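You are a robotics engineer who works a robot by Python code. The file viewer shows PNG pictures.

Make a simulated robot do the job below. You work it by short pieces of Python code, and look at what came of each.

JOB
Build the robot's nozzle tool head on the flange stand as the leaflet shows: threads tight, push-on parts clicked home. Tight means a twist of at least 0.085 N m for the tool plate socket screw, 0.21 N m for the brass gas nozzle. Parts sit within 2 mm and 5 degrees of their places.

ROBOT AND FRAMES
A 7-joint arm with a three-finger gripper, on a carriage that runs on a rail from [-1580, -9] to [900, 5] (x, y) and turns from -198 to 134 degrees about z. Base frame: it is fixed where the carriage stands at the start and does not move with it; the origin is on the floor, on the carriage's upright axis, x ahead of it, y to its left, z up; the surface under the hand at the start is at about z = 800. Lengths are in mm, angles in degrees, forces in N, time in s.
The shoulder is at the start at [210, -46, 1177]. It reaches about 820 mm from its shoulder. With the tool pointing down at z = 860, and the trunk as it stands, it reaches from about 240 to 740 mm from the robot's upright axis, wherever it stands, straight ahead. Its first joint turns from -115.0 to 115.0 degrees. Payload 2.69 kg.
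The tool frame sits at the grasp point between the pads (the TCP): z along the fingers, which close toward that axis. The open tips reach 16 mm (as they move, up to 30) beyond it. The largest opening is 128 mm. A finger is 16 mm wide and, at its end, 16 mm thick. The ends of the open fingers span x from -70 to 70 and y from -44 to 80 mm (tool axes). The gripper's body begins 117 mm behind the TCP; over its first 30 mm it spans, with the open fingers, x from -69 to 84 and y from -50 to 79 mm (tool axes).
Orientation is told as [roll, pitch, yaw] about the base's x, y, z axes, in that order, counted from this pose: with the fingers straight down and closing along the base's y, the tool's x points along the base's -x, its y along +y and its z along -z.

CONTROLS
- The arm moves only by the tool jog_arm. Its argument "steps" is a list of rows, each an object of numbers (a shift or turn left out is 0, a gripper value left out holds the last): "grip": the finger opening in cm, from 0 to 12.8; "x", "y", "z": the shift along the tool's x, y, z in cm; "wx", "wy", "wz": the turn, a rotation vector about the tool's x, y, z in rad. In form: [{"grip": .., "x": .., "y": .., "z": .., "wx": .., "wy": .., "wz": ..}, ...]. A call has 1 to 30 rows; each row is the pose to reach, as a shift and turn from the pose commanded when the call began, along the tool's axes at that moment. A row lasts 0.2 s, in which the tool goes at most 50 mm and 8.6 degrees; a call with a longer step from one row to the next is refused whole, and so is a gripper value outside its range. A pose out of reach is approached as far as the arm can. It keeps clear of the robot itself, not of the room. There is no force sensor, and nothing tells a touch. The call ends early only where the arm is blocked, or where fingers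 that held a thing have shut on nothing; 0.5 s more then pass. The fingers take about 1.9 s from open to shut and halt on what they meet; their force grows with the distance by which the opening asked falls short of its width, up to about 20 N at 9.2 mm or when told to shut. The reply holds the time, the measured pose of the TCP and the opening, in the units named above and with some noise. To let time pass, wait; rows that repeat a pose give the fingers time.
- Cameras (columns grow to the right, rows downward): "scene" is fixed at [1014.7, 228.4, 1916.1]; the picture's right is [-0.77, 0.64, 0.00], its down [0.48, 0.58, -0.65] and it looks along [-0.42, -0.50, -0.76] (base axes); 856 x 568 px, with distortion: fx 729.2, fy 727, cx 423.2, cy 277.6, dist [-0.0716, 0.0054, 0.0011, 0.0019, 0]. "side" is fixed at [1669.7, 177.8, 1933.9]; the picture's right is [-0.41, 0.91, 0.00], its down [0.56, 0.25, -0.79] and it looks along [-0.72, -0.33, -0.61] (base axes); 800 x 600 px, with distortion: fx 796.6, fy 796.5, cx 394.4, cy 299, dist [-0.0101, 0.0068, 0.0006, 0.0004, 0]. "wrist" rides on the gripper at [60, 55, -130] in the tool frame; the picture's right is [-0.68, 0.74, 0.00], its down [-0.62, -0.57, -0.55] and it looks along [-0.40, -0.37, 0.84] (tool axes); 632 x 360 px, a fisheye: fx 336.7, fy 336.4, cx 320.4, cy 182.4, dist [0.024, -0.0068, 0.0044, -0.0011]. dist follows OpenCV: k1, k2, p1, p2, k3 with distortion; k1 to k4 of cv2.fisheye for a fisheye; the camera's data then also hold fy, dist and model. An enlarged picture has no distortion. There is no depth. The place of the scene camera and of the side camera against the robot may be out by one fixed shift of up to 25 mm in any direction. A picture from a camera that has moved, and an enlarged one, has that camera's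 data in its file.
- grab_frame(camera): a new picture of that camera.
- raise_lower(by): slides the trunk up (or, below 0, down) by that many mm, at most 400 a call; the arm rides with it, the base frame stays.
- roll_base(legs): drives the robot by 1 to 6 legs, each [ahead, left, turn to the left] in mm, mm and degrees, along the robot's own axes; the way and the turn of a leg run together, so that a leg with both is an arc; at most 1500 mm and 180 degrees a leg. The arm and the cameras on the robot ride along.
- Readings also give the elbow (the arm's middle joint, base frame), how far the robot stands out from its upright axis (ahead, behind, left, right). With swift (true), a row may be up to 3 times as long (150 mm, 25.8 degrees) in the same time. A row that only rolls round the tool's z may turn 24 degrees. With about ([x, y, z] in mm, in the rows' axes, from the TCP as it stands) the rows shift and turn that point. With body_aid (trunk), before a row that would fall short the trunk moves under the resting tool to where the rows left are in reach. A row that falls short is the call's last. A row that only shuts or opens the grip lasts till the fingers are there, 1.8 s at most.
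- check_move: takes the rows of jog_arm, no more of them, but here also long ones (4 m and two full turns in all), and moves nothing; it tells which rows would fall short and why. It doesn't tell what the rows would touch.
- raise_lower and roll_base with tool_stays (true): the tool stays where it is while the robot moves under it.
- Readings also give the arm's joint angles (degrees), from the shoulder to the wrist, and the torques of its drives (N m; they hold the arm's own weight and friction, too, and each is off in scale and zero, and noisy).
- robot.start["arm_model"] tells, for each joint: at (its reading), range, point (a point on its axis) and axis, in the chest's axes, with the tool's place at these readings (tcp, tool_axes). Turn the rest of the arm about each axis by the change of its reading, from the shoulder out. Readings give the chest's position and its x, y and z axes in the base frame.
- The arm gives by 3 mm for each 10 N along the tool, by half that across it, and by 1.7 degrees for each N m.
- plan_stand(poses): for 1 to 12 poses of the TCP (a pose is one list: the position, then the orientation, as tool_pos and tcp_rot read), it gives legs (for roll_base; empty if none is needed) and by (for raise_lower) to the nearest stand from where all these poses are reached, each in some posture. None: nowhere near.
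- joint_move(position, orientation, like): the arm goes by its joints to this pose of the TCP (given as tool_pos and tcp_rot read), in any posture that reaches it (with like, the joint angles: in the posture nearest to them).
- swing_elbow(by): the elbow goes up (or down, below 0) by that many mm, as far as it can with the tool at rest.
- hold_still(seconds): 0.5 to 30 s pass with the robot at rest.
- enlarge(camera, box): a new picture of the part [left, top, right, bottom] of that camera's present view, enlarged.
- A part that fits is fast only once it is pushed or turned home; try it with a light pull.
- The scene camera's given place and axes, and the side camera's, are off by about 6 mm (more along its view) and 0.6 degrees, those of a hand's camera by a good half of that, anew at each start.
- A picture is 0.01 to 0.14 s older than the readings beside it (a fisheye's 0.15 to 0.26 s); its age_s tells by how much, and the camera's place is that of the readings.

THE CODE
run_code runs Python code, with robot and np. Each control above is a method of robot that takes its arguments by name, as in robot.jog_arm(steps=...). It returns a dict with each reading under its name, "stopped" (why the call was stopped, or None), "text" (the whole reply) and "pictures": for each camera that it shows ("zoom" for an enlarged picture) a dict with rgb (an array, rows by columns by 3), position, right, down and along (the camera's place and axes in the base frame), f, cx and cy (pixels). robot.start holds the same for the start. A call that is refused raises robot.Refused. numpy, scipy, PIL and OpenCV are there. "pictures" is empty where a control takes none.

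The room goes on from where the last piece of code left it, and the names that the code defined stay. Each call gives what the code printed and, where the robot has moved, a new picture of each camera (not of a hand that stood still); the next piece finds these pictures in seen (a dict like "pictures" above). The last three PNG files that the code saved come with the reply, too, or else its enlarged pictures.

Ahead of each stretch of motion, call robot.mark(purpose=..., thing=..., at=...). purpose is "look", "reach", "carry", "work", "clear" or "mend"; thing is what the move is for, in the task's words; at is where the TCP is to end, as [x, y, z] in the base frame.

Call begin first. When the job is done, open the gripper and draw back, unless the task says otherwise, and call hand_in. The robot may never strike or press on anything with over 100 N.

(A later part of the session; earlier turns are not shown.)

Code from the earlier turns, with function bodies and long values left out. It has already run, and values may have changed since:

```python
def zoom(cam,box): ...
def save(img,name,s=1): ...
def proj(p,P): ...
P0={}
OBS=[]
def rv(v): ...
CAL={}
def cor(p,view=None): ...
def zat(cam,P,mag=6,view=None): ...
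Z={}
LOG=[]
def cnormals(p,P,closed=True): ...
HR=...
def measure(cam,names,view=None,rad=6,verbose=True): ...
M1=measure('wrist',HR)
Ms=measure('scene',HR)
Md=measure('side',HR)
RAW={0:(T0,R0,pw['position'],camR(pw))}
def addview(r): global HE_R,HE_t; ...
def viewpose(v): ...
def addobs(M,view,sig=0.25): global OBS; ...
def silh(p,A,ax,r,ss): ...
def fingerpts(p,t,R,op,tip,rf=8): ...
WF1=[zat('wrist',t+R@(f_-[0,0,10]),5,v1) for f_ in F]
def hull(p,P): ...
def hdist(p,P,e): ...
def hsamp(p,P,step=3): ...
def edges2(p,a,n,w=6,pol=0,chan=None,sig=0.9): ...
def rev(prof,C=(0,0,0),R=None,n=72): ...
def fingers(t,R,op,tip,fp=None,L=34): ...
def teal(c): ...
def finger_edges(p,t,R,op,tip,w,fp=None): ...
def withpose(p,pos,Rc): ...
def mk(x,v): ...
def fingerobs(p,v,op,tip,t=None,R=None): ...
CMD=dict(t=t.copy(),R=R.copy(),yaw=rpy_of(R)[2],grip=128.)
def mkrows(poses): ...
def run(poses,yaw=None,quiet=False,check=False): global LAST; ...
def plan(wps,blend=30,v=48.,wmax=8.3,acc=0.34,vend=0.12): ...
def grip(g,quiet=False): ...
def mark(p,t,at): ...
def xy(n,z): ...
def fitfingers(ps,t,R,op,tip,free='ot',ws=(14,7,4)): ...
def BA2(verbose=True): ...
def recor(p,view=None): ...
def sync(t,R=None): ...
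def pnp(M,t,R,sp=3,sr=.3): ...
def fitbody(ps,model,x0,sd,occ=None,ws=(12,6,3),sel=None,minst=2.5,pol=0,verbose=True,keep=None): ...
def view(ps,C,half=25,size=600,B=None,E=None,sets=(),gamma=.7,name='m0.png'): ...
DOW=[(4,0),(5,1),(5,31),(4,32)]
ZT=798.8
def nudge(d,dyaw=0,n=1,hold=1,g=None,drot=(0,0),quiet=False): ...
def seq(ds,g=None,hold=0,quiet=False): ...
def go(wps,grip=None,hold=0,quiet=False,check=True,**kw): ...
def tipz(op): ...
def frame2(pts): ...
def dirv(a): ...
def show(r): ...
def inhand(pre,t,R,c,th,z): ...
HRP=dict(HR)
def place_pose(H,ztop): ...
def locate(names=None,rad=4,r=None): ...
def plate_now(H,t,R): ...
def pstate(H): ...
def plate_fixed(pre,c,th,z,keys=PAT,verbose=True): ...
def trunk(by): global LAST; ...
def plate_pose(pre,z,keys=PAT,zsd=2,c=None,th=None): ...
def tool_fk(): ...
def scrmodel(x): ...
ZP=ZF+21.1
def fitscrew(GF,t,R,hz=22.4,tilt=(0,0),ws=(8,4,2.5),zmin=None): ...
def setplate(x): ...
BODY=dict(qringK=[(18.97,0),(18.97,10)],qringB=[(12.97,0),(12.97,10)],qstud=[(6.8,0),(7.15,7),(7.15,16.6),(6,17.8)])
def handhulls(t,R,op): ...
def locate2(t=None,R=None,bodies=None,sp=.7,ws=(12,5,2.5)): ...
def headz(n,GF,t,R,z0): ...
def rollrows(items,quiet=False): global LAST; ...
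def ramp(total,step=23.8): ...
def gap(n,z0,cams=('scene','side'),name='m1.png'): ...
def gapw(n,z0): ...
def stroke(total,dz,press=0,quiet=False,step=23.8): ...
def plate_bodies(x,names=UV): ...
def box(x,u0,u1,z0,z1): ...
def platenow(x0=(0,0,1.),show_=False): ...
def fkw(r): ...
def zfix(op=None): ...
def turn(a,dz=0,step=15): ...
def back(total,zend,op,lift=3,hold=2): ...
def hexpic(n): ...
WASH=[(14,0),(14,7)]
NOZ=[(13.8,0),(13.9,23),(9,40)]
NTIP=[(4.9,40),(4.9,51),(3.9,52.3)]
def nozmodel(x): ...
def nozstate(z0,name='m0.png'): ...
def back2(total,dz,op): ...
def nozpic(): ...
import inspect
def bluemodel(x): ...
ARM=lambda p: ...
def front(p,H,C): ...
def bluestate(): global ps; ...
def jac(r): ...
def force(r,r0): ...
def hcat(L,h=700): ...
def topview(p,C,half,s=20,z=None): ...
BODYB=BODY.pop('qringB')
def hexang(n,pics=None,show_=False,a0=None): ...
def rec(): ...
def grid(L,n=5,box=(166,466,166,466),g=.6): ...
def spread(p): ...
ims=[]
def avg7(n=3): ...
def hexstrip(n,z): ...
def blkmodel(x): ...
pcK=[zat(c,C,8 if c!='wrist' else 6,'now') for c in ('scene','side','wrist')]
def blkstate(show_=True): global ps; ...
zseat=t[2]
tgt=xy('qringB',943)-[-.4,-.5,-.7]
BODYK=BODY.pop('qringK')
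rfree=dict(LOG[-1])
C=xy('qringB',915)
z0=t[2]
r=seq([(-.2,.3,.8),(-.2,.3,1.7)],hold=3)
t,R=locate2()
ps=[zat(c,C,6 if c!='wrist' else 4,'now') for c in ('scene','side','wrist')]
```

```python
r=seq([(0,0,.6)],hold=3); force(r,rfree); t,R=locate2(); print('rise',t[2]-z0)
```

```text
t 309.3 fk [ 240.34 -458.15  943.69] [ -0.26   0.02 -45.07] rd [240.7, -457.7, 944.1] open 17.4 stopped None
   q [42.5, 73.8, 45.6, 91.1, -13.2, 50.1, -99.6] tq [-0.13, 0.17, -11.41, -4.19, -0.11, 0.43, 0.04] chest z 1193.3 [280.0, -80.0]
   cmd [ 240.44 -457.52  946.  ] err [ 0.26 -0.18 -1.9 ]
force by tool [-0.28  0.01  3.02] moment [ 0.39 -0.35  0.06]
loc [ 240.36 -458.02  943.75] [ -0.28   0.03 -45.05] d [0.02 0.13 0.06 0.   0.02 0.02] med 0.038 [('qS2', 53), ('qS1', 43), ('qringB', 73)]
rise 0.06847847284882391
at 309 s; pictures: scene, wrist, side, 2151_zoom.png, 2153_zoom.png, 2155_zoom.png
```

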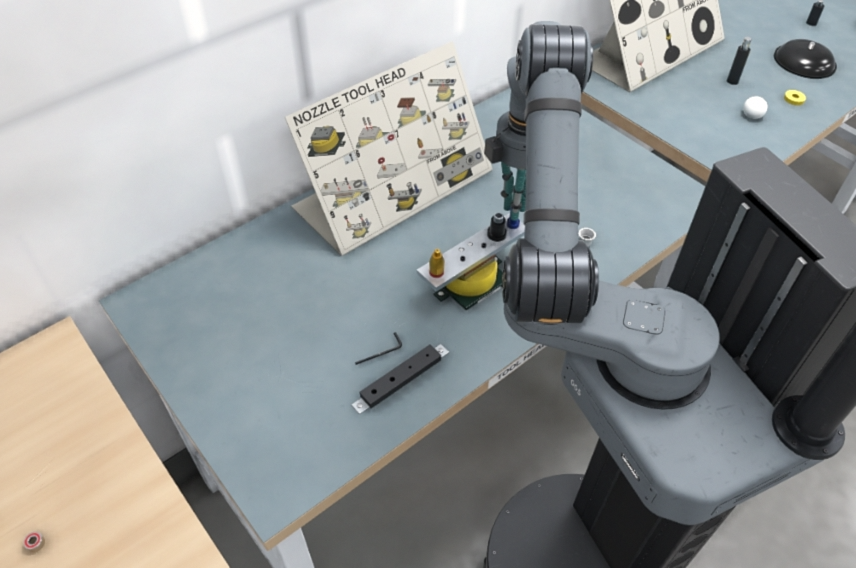

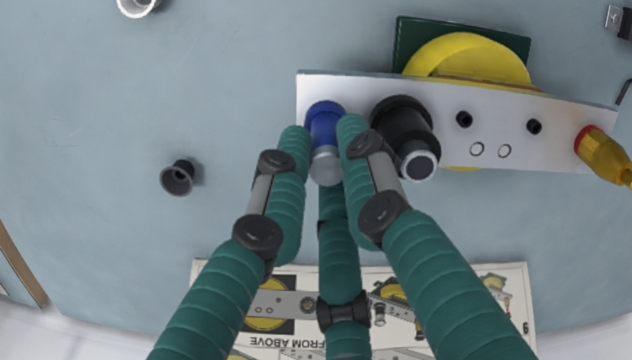

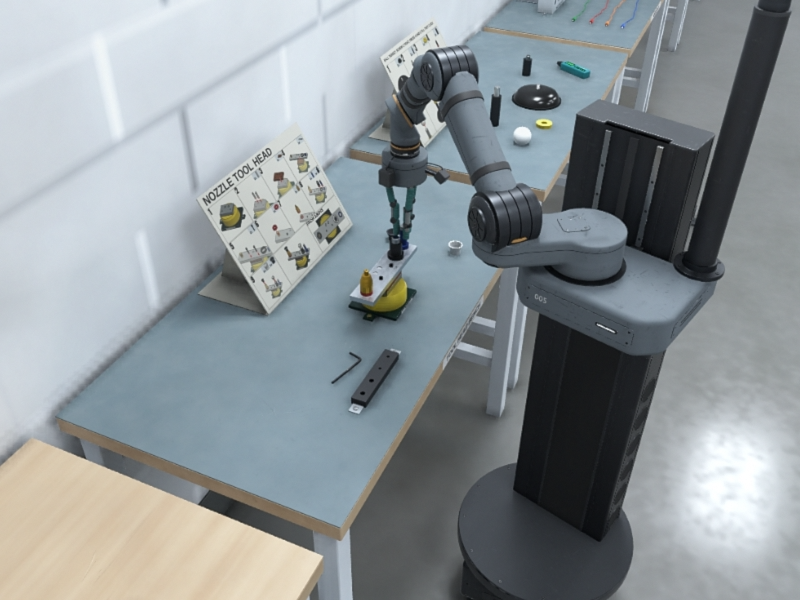

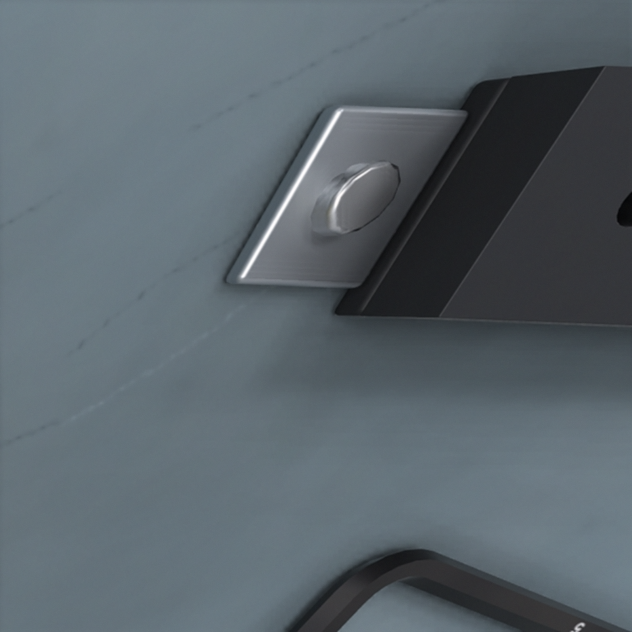

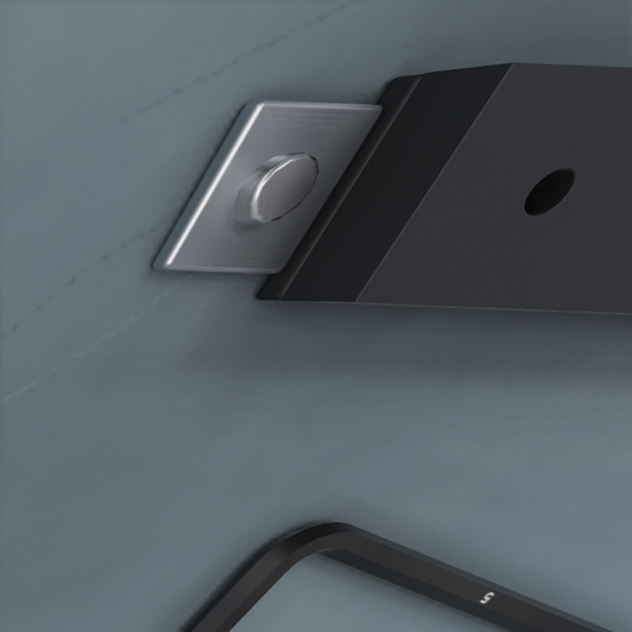

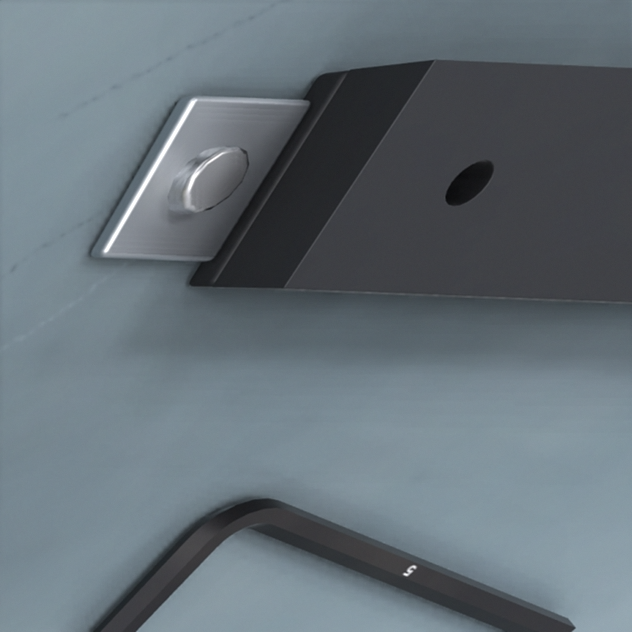

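```python
mark('clear','blue cylinder (push-on part)',xy('qringB',980))
r=grip(28); t,R=locate2(); print('rise on release',t[2]-z0)
print(HR,HRP,DOW,WASH,NOZ,NTIP)
for i in range(3,17): print(i,LOG[i]['time'],fkw(LOG[i])[0],LOG[i]['tool_pos'],LOG[i]['joint angles'],LOG[i]['chest position'][2])
for i in (7,8,14,15): force(LOG[i],{'joint torques':np.mean([LOG[j]['joint torques'] for j in ((4,5,6,9) if i<10 else (12,13,16))],0)})
ps=[zat(c,C,6 if c!='wrist' else 4,'now') for c in ('scene','side','wrist')]
view(ps,C,half=45,B=bluemodel([*P0['qringB'][:2],ZP,0,0]))
```

```text
t 310.1 fk [ 240.55 -457.77  944.95] [ -0.14   0.03 -45.15] rd [241.1, -456.6, 945.8] open 27.5 stopped None
   q [42.6, 73.7, 45.5, 91.1, -13.3, 50.4, -99.6] tq [-0.25, 0.43, -10.23, -3.97, -0.01, 0.01, 0.07] chest z 1193.3 [280.0, -80.0]
   cmd [ 240.44 -457.52  946.  ] err [ 0.66  0.92 -0.2 ]
loc [ 240.49 -458.15  945.76] [ -0.15   0.04 -45.04] d [-0.07 -0.38  0.81 -0.    0.02  0.11] med 0.042 [('qS2', 52), ('qS1', 43), ('qringB', 93)]
rise on release 2.0813515036128365
{'S1': 3.2, 'S2': 3.2, 'r1': 3.1, 'r2': 3.1, 'r3': 5.2, 'r4': 5.2} {'S1': 3.2, 'S2': 3.2, 'pH1': 5.4, 'pH2': 5.4, 'pS1': 3.4, 'pS2': 3.4, 'kH1': 5.5, 'kH2': 5.5, 'kS1': 3.5, 'kS2': 3.5, 'r1': 3.3, 'r2': 3.3, 'r3': 5.3, 'r4': 5.3} [(4, 0), (5, 1), (5, 31), (4, 32)] [(14, 0), (14, 7)] [(13.8, 0), (13.9, 23), (9, 40)] [(4.9, 40), (4.9, 51), (3.9, 52.3)]
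3 7.2 [ 438.72 -367.4   846.58] [438.9, -367.9, 847.3] [11.8, 88.6, 50.7, 121.2, -0.4, 9.3, -105.2] 1197.1
4 9.3 [ 362.97 -473.32  910.53] [362.6, -472.8, 910.3] [31.3, 70.9, 46.8, 100.6, -9.2, 37.8, -112.5] 1197.1
5 9.8 [ 362.86 -472.21  907.34] [364.5, -472.0, 907.2] [31.2, 71.1, 47.2, 100.8, -9.0, 37.1, -112.3] 1197.1
6 11.3 [ 362.66 -471.57  897.01] [362.9, -472.2, 896.2] [31.1, 71.3, 48.7, 100.7, -8.5, 35.5, -112.1] 1197.1
7 12.6 [ 362.97 -472.31  893.77] [363.8, -471.5, 893.7] [31.0, 71.4, 49.3, 100.6, -8.1, 34.8, -112.2] 1196.9
8 13.7 [ 362.83 -471.2   896.31] [363.4, -471.0, 896.3] [30.9, 71.5, 49.0, 100.8, -8.4, 34.9, -111.9] 1198.2
9 15.4 [ 362.56 -471.16  894.43] [364.0, -471.0, 894.2] [30.9, 71.3, 49.3, 100.7, -9.0, 34.7, -111.1] 1198.2
10 18.0 [ 534.53 -293.49  852.35] [534.9, -293.4, 851.7] [-8.6, 95.1, 47.5, 133.7, 0.0, -1.7, -79.0] 1198.3
11 19.4 [ 538.33 -293.29  846.99] [539.8, -292.8, 846.6] [-8.6, 94.4, 48.7, 133.6, -1.5, -3.0, -76.3] 1198.3
12 22.6 [ 340.6  -471.86  911.16] [340.8, -472.7, 911.4] [36.4, 68.0, 46.4, 102.1, -9.0, 36.3, -107.4] 1198.7
13 23.7 [ 341.43 -471.07  905.99] [341.2, -470.5, 905.9] [36.2, 68.2, 47.1, 102.2, -8.7, 35.4, -107.2] 1198.7
14 25.4 [ 341.32 -472.93  893.96] [341.2, -471.1, 893.6] [36.0, 68.3, 49.2, 101.7, -8.2, 33.3, -106.5] 1199.1
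15 26.5 [ 341.44 -472.52  896.06] [341.3, -472.0, 895.3] [36.1, 68.1, 48.8, 101.7, -8.6, 33.9, -106.3] 1199.3
16 27.2 [ 341.49 -472.49  894.  ] [341.9, -472.6, 893.6] [36.1, 68.1, 49.2, 101.6, -8.5, 33.6, -106.3] 1199.4
force by tool [-1.97  0.07 -5.28] moment [0.44 0.05 0.03]
force by tool [ 0.33 -0.22  0.55] moment [0.66 0.03 0.05]
force by tool [ 0.26  2.06 -9.15] moment [-0.4   0.08  0.02]
force by tool [ 0.93 -3.23 -0.2 ] moment [ 0.5  -0.1  -0.13]
at 310 s; pictures: scene, wrist, side, m0.png
```

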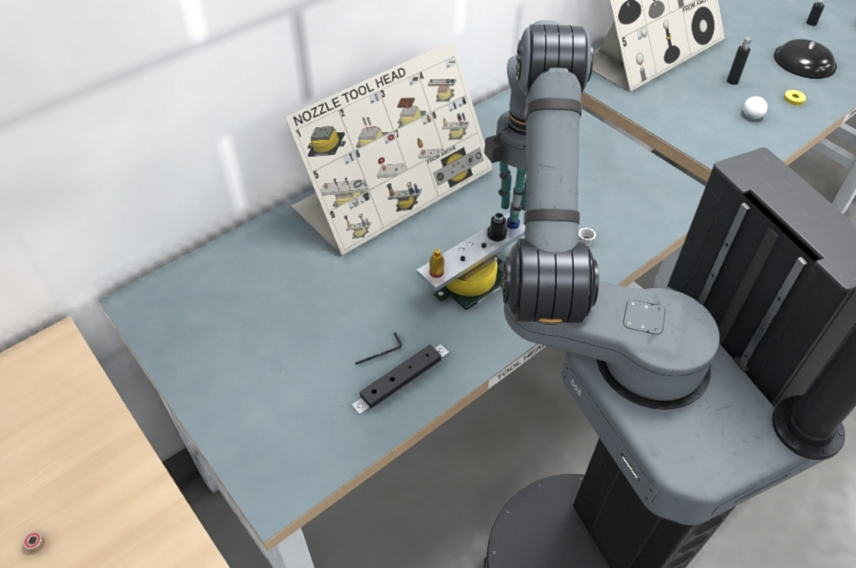

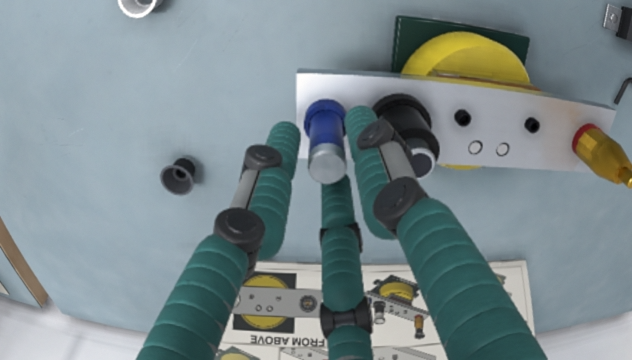

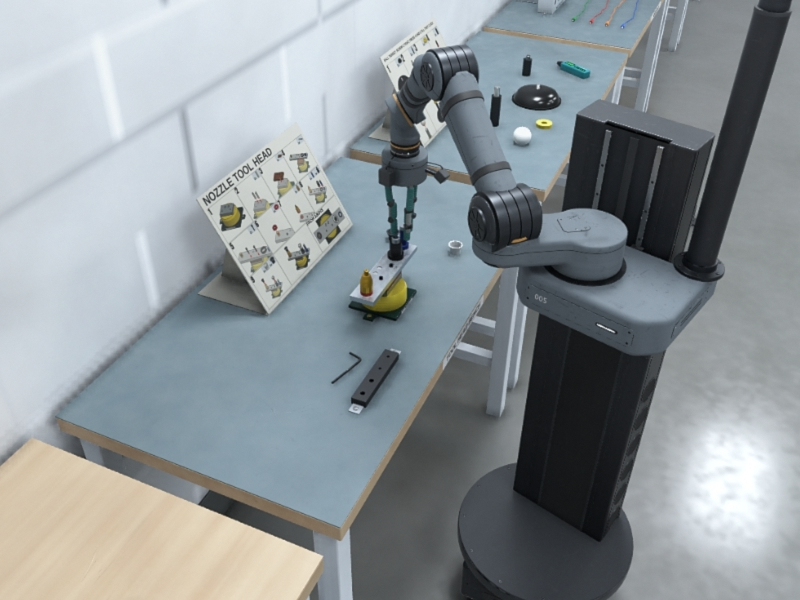

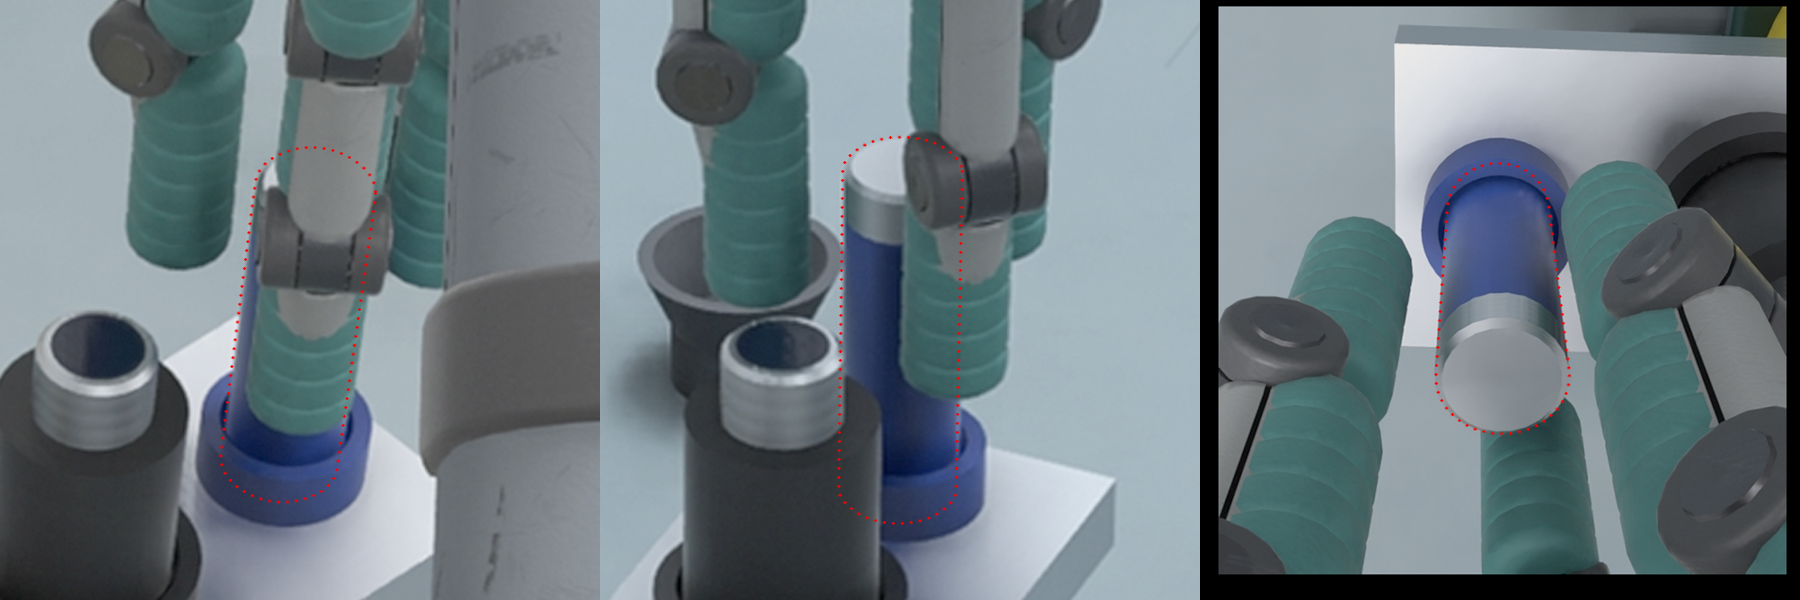

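```python
def allpics():
    out=[]
    for k,v in list(globals().items()):
        if k in('seen','ps','ps2','pz','pk','p','a','b','c','d','e','f_'): continue
        L=[v] if isinstance(v,dict) and 'rgb' in v else [q for q in v if isinstance(q,dict) and 'rgb' in q] if isinstance(v,(list,tuple)) else [q for q in v.values() if isinstance(q,dict) and 'rgb' in q] if isinstance(v,dict) else []
        for i,q in enumerate(L): out.append((k,i,q))
    return out
for k,i,q in allpics():
    try:
        vis=[n for n in('H1','H2','ringB','ringK','pH1','kH1','r3','cupW','cupK','wash') if np.all(proj(q,P0[n])[0]>0) and np.all(proj(q,P0[n])[0]<q['rgb'].shape[1::-1]) and (P0[n]-q['position'])@q['along']>0]
        print(k,i,q.get('cam'),q['rgb'].shape,round(float(q['f'])),np.round(q['position']),vis)
    except Exception as ex: print(k,i,'err',ex)
print(type(RAW),len(RAW), type(OBS),len(OBS)); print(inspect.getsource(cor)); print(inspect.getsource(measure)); print(M1,Ms,Md)
```

```text
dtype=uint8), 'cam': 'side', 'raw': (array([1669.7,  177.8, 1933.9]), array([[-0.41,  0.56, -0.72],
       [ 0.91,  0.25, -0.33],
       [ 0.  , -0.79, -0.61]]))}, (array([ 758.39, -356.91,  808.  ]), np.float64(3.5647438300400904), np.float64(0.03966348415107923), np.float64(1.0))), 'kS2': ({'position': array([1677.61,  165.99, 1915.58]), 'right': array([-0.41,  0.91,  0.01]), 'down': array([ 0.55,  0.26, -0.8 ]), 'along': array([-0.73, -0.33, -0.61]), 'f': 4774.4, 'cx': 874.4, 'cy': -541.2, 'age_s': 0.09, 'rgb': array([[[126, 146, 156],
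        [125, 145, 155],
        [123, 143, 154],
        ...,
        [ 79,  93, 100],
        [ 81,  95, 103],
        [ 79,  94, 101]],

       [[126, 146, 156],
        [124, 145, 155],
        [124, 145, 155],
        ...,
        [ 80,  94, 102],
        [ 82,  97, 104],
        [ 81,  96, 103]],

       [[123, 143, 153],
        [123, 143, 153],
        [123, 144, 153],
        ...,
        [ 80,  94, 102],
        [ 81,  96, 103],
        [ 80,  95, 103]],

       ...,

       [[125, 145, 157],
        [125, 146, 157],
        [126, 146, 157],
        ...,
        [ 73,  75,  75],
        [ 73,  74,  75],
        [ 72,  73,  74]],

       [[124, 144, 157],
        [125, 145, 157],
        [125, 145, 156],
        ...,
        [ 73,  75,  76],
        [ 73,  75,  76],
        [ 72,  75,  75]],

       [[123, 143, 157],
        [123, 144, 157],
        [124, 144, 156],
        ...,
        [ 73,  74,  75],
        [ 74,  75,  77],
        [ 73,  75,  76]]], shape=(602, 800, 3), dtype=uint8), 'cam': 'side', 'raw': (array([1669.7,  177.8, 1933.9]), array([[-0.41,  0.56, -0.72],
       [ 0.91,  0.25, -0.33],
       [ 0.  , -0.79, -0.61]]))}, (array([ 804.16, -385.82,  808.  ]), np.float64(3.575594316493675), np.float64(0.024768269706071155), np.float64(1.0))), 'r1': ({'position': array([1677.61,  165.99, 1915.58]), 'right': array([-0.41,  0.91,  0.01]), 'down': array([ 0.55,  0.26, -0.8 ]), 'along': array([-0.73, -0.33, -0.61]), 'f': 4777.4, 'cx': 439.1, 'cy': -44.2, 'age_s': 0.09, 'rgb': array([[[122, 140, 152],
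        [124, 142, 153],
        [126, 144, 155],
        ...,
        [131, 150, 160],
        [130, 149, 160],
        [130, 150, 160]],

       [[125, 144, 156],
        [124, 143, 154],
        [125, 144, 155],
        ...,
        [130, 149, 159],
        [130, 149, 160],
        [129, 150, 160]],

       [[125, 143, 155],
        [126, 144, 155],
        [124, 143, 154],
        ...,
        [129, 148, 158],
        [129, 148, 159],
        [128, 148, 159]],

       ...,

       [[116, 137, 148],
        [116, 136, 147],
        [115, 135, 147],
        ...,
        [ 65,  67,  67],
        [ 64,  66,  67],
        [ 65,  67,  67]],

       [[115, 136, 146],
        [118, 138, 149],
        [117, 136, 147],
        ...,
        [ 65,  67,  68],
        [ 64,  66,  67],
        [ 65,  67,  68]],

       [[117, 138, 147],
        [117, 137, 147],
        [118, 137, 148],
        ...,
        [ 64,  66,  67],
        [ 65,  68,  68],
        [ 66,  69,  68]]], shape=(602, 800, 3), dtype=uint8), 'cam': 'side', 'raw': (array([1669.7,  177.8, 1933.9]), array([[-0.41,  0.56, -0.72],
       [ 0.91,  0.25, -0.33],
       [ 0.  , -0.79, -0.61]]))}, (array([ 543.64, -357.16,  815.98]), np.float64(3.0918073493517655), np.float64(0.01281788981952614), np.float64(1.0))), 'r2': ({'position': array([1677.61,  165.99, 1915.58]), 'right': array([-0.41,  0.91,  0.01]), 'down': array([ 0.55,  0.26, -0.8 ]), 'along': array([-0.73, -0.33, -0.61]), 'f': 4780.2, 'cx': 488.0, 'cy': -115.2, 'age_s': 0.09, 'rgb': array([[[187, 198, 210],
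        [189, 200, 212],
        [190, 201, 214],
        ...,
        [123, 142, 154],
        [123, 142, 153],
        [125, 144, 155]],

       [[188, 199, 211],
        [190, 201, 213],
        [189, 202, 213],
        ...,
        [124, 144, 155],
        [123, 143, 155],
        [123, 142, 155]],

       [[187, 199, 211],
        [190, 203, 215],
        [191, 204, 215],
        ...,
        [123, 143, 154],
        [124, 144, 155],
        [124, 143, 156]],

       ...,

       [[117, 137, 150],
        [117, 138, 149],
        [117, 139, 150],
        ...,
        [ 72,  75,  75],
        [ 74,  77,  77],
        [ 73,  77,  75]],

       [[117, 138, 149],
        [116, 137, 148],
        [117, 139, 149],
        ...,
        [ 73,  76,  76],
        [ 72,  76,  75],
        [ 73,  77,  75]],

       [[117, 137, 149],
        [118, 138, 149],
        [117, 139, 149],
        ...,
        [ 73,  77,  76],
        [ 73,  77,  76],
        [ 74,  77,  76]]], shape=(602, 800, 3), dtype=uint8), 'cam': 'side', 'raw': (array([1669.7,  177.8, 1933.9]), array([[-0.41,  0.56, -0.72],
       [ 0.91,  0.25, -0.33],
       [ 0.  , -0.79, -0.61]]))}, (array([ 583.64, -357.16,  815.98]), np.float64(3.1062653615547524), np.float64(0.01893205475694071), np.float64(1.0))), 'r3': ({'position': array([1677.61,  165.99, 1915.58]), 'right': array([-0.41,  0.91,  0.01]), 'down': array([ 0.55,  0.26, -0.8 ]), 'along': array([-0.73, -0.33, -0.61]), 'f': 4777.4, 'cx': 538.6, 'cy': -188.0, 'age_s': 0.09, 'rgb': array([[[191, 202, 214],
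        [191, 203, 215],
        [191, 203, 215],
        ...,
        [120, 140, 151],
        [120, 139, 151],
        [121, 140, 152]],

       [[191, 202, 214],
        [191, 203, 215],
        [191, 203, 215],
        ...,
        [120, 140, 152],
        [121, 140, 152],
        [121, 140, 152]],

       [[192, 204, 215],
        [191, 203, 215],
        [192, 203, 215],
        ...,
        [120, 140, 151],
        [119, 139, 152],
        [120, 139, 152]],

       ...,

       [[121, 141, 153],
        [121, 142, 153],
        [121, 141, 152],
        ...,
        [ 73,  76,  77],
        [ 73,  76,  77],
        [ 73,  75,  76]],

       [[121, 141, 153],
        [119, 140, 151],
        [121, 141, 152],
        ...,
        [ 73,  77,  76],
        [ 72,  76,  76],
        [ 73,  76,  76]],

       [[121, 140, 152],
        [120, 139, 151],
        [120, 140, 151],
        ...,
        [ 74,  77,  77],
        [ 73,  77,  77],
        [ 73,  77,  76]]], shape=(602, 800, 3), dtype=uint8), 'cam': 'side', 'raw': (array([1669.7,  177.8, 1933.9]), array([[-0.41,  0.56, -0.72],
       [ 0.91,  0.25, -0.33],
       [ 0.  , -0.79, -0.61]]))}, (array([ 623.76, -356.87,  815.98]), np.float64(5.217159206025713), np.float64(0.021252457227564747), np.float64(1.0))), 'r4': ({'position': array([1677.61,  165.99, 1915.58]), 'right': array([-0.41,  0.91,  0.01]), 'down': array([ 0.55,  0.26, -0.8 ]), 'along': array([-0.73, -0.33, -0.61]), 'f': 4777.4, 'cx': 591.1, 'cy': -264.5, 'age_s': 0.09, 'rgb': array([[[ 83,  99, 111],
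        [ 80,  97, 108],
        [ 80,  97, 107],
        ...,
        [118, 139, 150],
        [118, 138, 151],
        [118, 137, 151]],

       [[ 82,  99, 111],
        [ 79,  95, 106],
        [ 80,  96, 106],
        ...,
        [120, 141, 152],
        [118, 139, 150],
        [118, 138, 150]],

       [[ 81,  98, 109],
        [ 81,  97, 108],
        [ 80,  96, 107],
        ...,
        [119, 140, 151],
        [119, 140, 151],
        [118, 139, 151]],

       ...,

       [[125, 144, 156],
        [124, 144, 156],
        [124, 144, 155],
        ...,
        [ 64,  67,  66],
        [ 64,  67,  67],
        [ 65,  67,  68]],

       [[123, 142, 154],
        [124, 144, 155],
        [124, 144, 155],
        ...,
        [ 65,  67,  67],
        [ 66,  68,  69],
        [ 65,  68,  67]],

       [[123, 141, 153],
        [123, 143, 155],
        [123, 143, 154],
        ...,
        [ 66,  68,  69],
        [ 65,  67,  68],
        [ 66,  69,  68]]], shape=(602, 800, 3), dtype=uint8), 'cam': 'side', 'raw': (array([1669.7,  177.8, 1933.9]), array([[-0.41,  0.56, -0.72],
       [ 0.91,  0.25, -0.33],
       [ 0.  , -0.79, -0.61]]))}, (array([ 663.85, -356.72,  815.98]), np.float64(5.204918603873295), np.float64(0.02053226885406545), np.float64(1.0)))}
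at 310 s; pictures: none, as the robot has not moved
```

```python
for nm,M_ in (('M1',M1),('Ms',Ms),('Md',Md)):
    print(nm,{k:round(float(v[1][1]),2) for k,v in M_.items() if v[1] is not None})
for k,i,q in allpics():
    try:
        vis=[n for n in('H1','ringB','ringK','pH1','kH1','cupW','cupK','wash') if np.all(proj(q,P0[n])[0]>0) and np.all(proj(q,P0[n])[0]<q['rgb'].shape[1::-1]) and (P0[n]-q['position'])@q['along']>0]
        if vis: print(k,i,q.get('cam'),round(float(q['f'])),np.round(q['position']),vis)
    except Exception as ex: print(k,i,'err')
print(CAL['tools'].keys())
```

```text
M1 {'H1': 5.34, 'H2': 5.33, 'S1': 3.11, 'S2': 3.11, 'pH1': 5.44, 'pH2': 5.43, 'pS1': 3.43, 'pS2': 3.43, 'kH1': 5.56, 'kH2': 5.55, 'kS1': 3.53, 'kS2': 3.52, 'r1': 3.17, 'r2': 3.15, 'r3': 5.25, 'r4': 5.24}
Ms {'H1': 5.2, 'H2': 5.19, 'S1': 2.98, 'S2': 2.97, 'pH1': 5.38, 'pH2': 5.38, 'pS1': 3.37, 'pS2': 3.36, 'kH1': 5.59, 'kH2': 5.59, 'kS1': 3.57, 'kS2': 3.56, 'r1': 3.12, 'r2': 3.12, 'r3': 5.22, 'r4': 5.22}
Md {'H1': 5.14, 'H2': 5.13, 'S1': 2.92, 'S2': 2.91, 'pH1': 5.36, 'pH2': 5.36, 'pS1': 3.34, 'pS2': 3.34, 'kH1': 5.58, 'kH2': 5.58, 'kS1': 3.56, 'kS2': 3.58, 'r1': 3.09, 'r2': 3.11, 'r3': 5.22, 'r4': 5.2}
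sA 0 None 4129 [1015.  228. 1916.] ['H1']
sB 0 None 4439 [1015.  228. 1916.] ['ringB', 'ringK', 'pH1']
sD 0 None 5133 [1015.  228. 1916.] ['cupK']
sE 0 None 5139 [1015.  228. 1916.] ['cupW', 'wash']
sF 0 None 2918 [1015.  228. 1916.] ['kH1']
dA 0 None 4356 [1670.  178. 1934.] ['H1', 'cupW', 'cupK', 'wash']
dC 0 None 4356 [1670.  178. 1934.] ['ringB', 'ringK', 'pH1']
wA 0 None 1582 [ 107. -277. 1216.] ['H1']
wB 0 None 1444 [ 107. -277. 1216.] ['cupK']
wC 0 None 1232 [ 107. -277. 1216.] ['cupW', 'wash']
wD 0 None 1312 [ 107. -277. 1216.] ['kH1']
dD 0 None 5307 [1670.  178. 1934.] ['kH1']
Z 1 side 4774 [1678.  166. 1916.] ['H1', 'wash']
Z 6 scene 4308 [1028.  218. 1901.] ['ringB', 'ringK']
Z 7 side 4769 [1678.  166. 1916.] ['ringB', 'ringK']
Z 8 scene 4341 [1028.  218. 1901.] ['H1', 'cupK']
Z 9 side 4774 [1678.  166. 1916.] ['H1', 'cupW', 'cupK', 'wash']
Z 10 scene 4352 [1028.  218. 1901.] ['cupK']
Z 11 side 4774 [1678.  166. 1916.] ['H1', 'cupK']
Z 12 scene 4333 [1028.  218. 1901.] ['cupK']
Z 13 side 4774 [1678.  166. 1916.] ['H1', 'cupK']
Z 14 scene 4329 [1028.  218. 1901.] ['cupW', 'cupK']
Z 15 side 4777 [1678.  166. 1916.] ['H1', 'cupW', 'cupK', 'wash']
Z 16 scene 4328 [1028.  218. 1901.] ['cupW', 'cupK', 'wash']
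Z 17 side 4777 [1678.  166. 1916.] ['cupW', 'cupK', 'wash']
Z 18 scene 4347 [1028.  218. 1901.] ['cupW', 'wash']
Z 19 side 4780 [1678.  166. 1916.] ['cupW', 'cupK', 'wash']
Z 20 scene 4356 [1028.  218. 1901.] ['H1', 'pH1']
Z 21 side 4774 [1678.  166. 1916.] ['H1', 'ringK', 'pH1']
Z 22 scene 4344 [1028.  218. 1901.] ['ringB', 'ringK', 'pH1']
Z 23 side 4774 [1678.  166. 1916.] ['ringB', 'ringK', 'pH1']
Z 24 scene 4334 [1028.  218. 1901.] ['ringB', 'ringK', 'pH1']
Z 25 side 4774 [1678.  166. 1916.] ['ringB', 'ringK', 'pH1']
q 0 wrist 1598 [ 218. -563.  970.] ['cupK']
WF0 0 wrist 1500 [ 108. -279. 1211.] ['H1', 'ringB', 'ringK', 'pH1']
WF0 1 wrist 1271 [ 108. -279. 1211.] ['cupK']
fr 0 None 337 [ 405. -293. 1218.] ['H1', 'ringB', 'ringK', 'pH1', 'kH1', 'cupK']
GF 0 scene 4345 [1026.  219. 1899.] ['cupK']
GF 1 side 4772 [1675.  167. 1912.] ['H1', 'cupK']
WF1 0 wrist 1502 [ 407. -296. 1212.] ['ringB', 'ringK']
WF1 1 wrist 1265 [ 407. -296. 1212.] ['H1']
pbk 0 scene 5777 [1026.  219. 1899.] ['cupK']
pbk 1 side 6370 [1675.  167. 1912.] ['cupK']
pcK 0 scene 5777 [1026.  219. 1899.] ['cupK']
pcK 1 side 6370 [1675.  167. 1912.] ['cupK']
pcK 2 wrist 1598 [ 218. -563.  970.] ['cupK']
dict_keys([0, 1, 2, 'now', 'tmp'])
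at 310 s; pictures: none, as the robot has not moved
```

```python
def tv(p,C,half=8,s=24,g=.7): return (255*(topview(p,C,half,s)/255)**g).astype(np.uint8)
row1=[tv(M_['H1'][0],M_['H1'][1][0]) for M_ in (M1,Ms)]+[tv(M1['pH1'][0],M1['pH1'][1][0]),tv(M1['r3'][0],M1['r3'][1][0],g=.5)]
pB=recor(WF1[0],1)
row2=[tv(pB,P0['ringB'],16,12,.5),tv(recor(Z[24]),P0['ringB'],16,12,.5),tv(recor(Z[22]),P0['ringK'],24,8,.5),tv(pcK[2],xy('cupK',ZT+10),12,16,.5)]
save(np.vstack([np.hstack(row1),np.hstack(row2)]),'m0.png')
ims=[]
for n in('qH1','qH2'):
    for c in('scene','wrist'):
        p=zat(c,P0[n],12 if c=='scene' else 6,'now'); ims.append(tv(p,xy(n,ZP-.5),8,26,1.3))
save(np.hstack(ims),'m1.png')
```

```text
Traceback (most recent call last):
  File "code125", line 4, in <module>
    row2=[tv(pB,P0['ringB'],16,12,.5),tv(recor(Z[24]),P0['ringB'],16,12,.5),tv(recor(Z[22]),P0['ringK'],24,8,.5),tv(pcK[2],xy('cupK',ZT+10),12,16,.5)]
                                               ~^^^^
KeyError: 24
at 310 s; pictures: none, as the robot has not moved
```

```python
ZL=list(Z.values())
row2=[tv(pB,P0['ringB'],16,12,.5),tv(recor(ZL[24]),P0['ringB'],16,12,.5),tv(recor(ZL[22]),P0['ringK'],24,8,.5),tv(pcK[2],xy('cupK',ZT+10),12,16,.5)]
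save(np.vstack([np.hstack(row1),np.hstack(row2)]),'m0.png')
ims=[]
for n in('qH1','qH2'):
    for c in('scene','wrist'):
        p=zat(c,P0[n],12 if c=='scene' else 6,'now'); ims.append(tv(p,xy(n,ZP-.5),8,26,1.3))
save(np.hstack(ims),'m1.png')
```

```text
at 310 s; pictures: m0.png, m1.png
```

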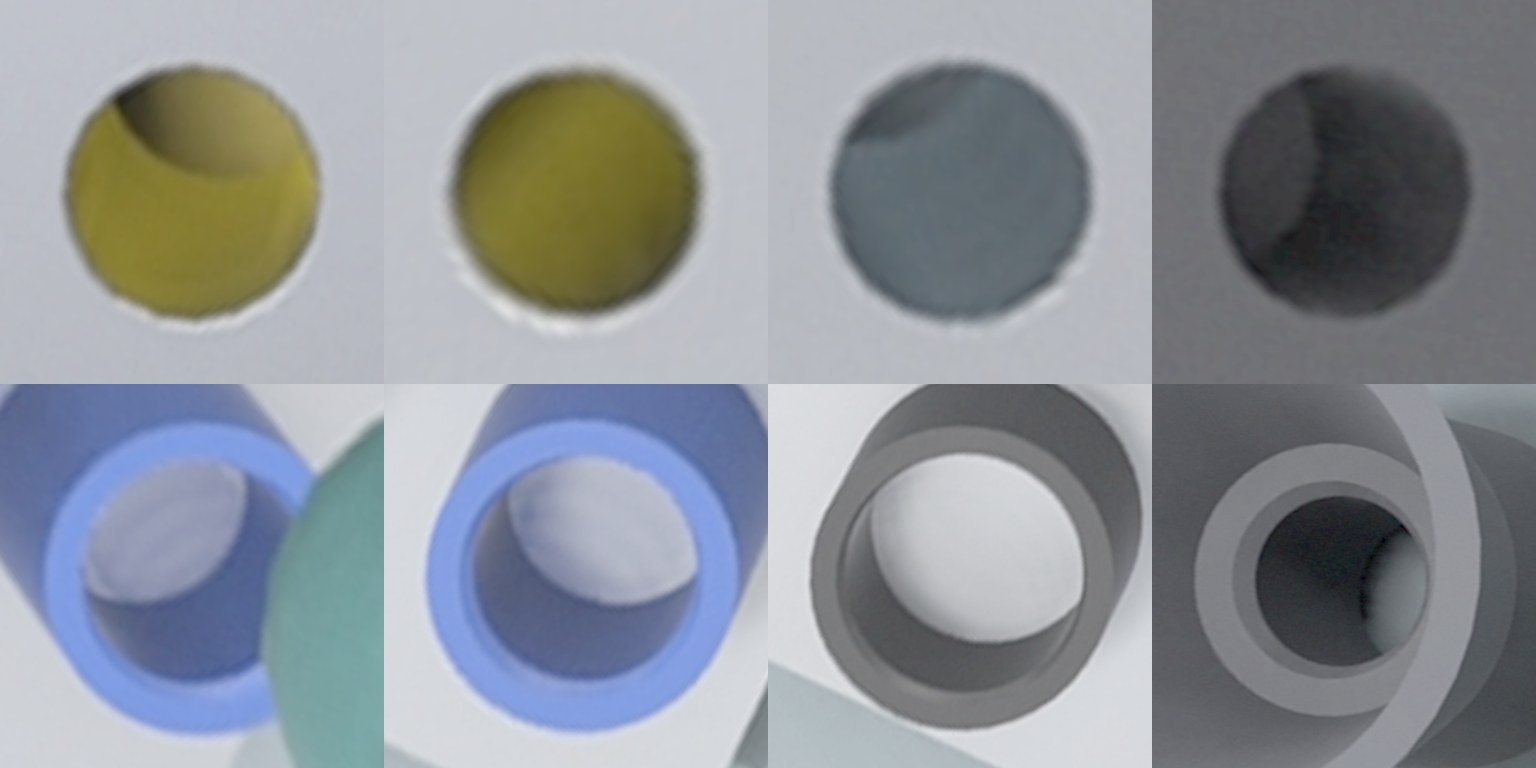

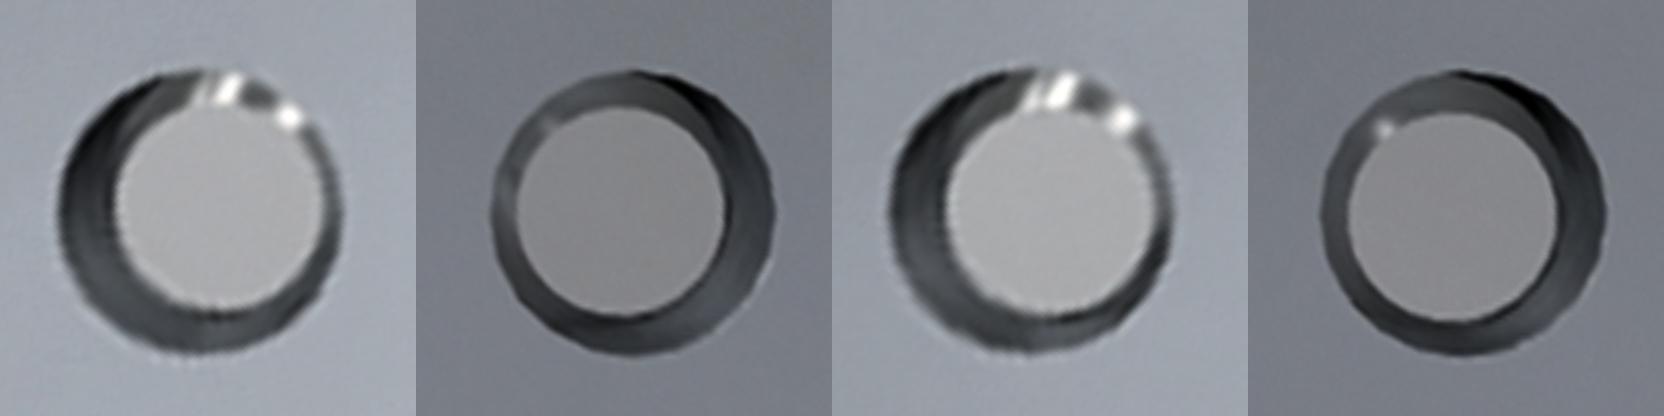

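```python
CUP={'cupW':([(13.25,0),(13.25,10)],[(13.25,10),(17.75,24)]),'cupK':([(11.5,0),(11.5,10)],[(11.5,10),(17,23)])}
def cupmodel(n): return lambda x:[rev(pr,x[:3],rv([x[3],x[4],0])) for pr in CUP[n]]
tgt=xy('cupW',838.8)-[-.8,-.6,-.8]
mark('reach','white cup (push-on part)',xy('cupW',838.8))
r=go([(xy(CMD['t'],988),None,None),([170,-420,975],-65,50),(xy(tgt,895),-90,None),(tgt,-90,None)],blend=[14,35,25],hold=3)
t,R=tool_fk(); op=LAST['opening']
C=xy('cupW',ZT+14); ps=[zat(c,C,6 if c!='wrist' else 4,'now') for c in ('scene','side','wrist')]
view(ps,C,half=40,B=cupmodel('cupW')([*P0['cupW'][:2],ZT,0,0]),gamma=1)
```

```text
t 313.0 fk [  95.76 -379.31  838.06] [ -0.05   0.24 -89.64] rd [94.8, -379.1, 838.3] open 49.4 stopped None
   q [57.1, 78.2, 64.7, 78.8, -11.4, 42.5, -71.6] tq [-0.24, 0.34, -11.68, -3.8, 0.02, 0.07, 0.0] chest z 1193.3 [250.0, -100.0]
   cmd [  96.53 -378.5   839.6 ] err [-1.73 -0.6  -1.3 ]
at 313 s; pictures: scene, wrist, side, m0.png
```

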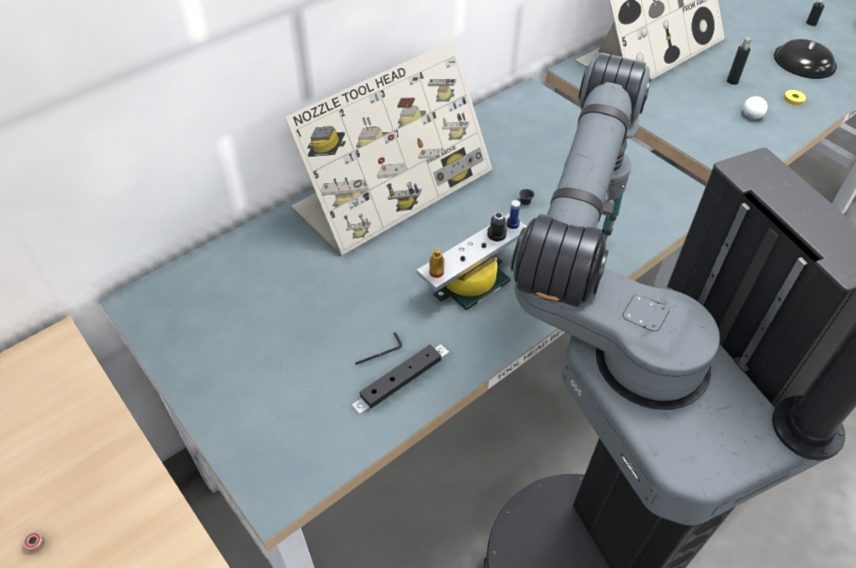

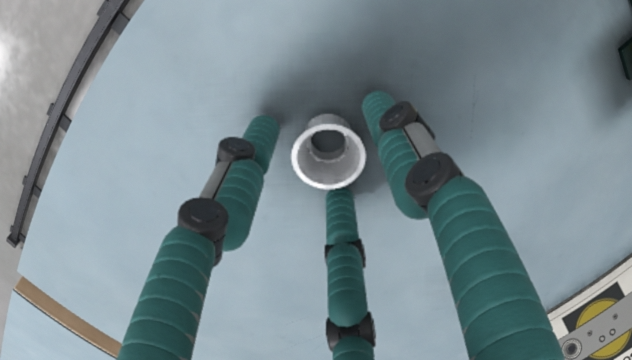

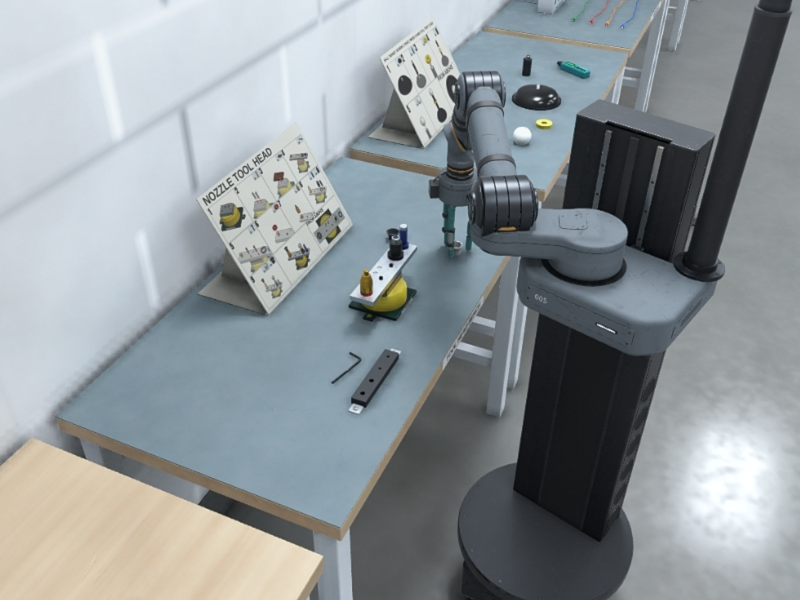

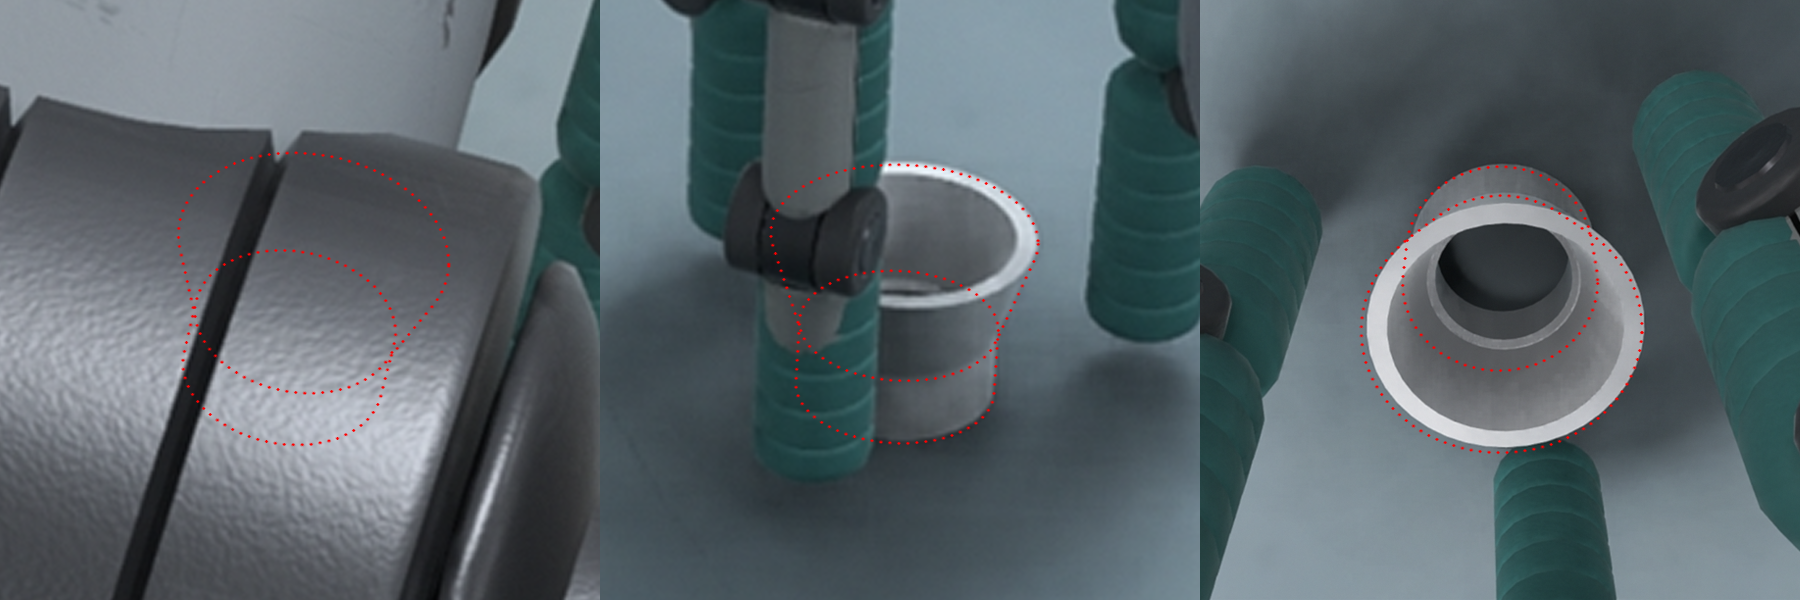

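```python
pw_ref=zoom('wrist',[276,100,376,200])
grip(0)
tgt=xy('qringK',932.5+4+39.3)-[-.3,-.9,-.3]
mark('carry','white cup (push-on part)',xy('qringK',959.6))
r=go([(xy(CMD['t'],900),None,None),([190,-405,993],None,None),(xy(tgt,993),None,None),(tgt,None,None)],blend=[35,45,14],hold=3)
BODY['qringK']=BODYK; BODY.pop('qringB',None)
t,R=locate2(bodies=['qS1','qS2']); op=LAST['opening']; rfree=dict(LOG[-1])
pw1=zoom('wrist',[276,100,376,200]); save(np.hstack([pw_ref['rgb'],pw1['rgb']]),'m1.png')
C=xy('qringK',940); ps=[zat(c,C,6 if c!='wrist' else 4,'now') for c in ('scene','side','wrist')]
CUP['cupW']=([(13.1,0),(13.1,10)],[(13.1,10),(17.5,24.3)])
view(ps,C,half=32,B=cupmodel('cupW')([t[0],t[1],t[2]-39.3,0,0])+blkmodel([*P0['qringK'][:2],ZP+.3,0,0])[1:],gamma=1)
```

```text
t 314.0 fk [  95.8  -379.31  838.05] [ -0.05   0.24 -89.64] rd [94.8, -379.2, 838.3] open 32.7 stopped None
   q [57.1, 78.2, 64.7, 78.8, -11.4, 42.5, -71.6] tq [0.17, 0.04, -11.71, -3.77, 0.02, 0.1, 0.03] chest z 1193.3 [250.0, -100.0]
   cmd [  96.53 -378.5   839.6 ] err [-1.73 -0.7  -1.3 ]
t 316.7 fk [ 285.63 -457.41  974.93] [ -0.     0.21 -89.83] rd [286.0, -457.8, 974.7] open 32.7 stopped None
   q [34.3, 77.9, 40.9, 91.8, -14.9, 55.4, -52.2] tq [0.12, 0.21, -10.5, -4.34, 0.02, 0.13, 0.01] chest z 1193.2 [230.0, -120.0]
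   cmd [ 284.58 -457.12  976.1 ] err [ 1.42 -0.68 -1.4 ]
loc [ 286.   -457.54  974.82] [ -0.     0.22 -89.84] d [ 0.37 -0.13 -0.11  0.   -0.   -0.  ] med 0.104 [('qS1', 54), ('qS2', 51)]
at 317 s; pictures: scene, wrist, side, m1.png, m0.png
```

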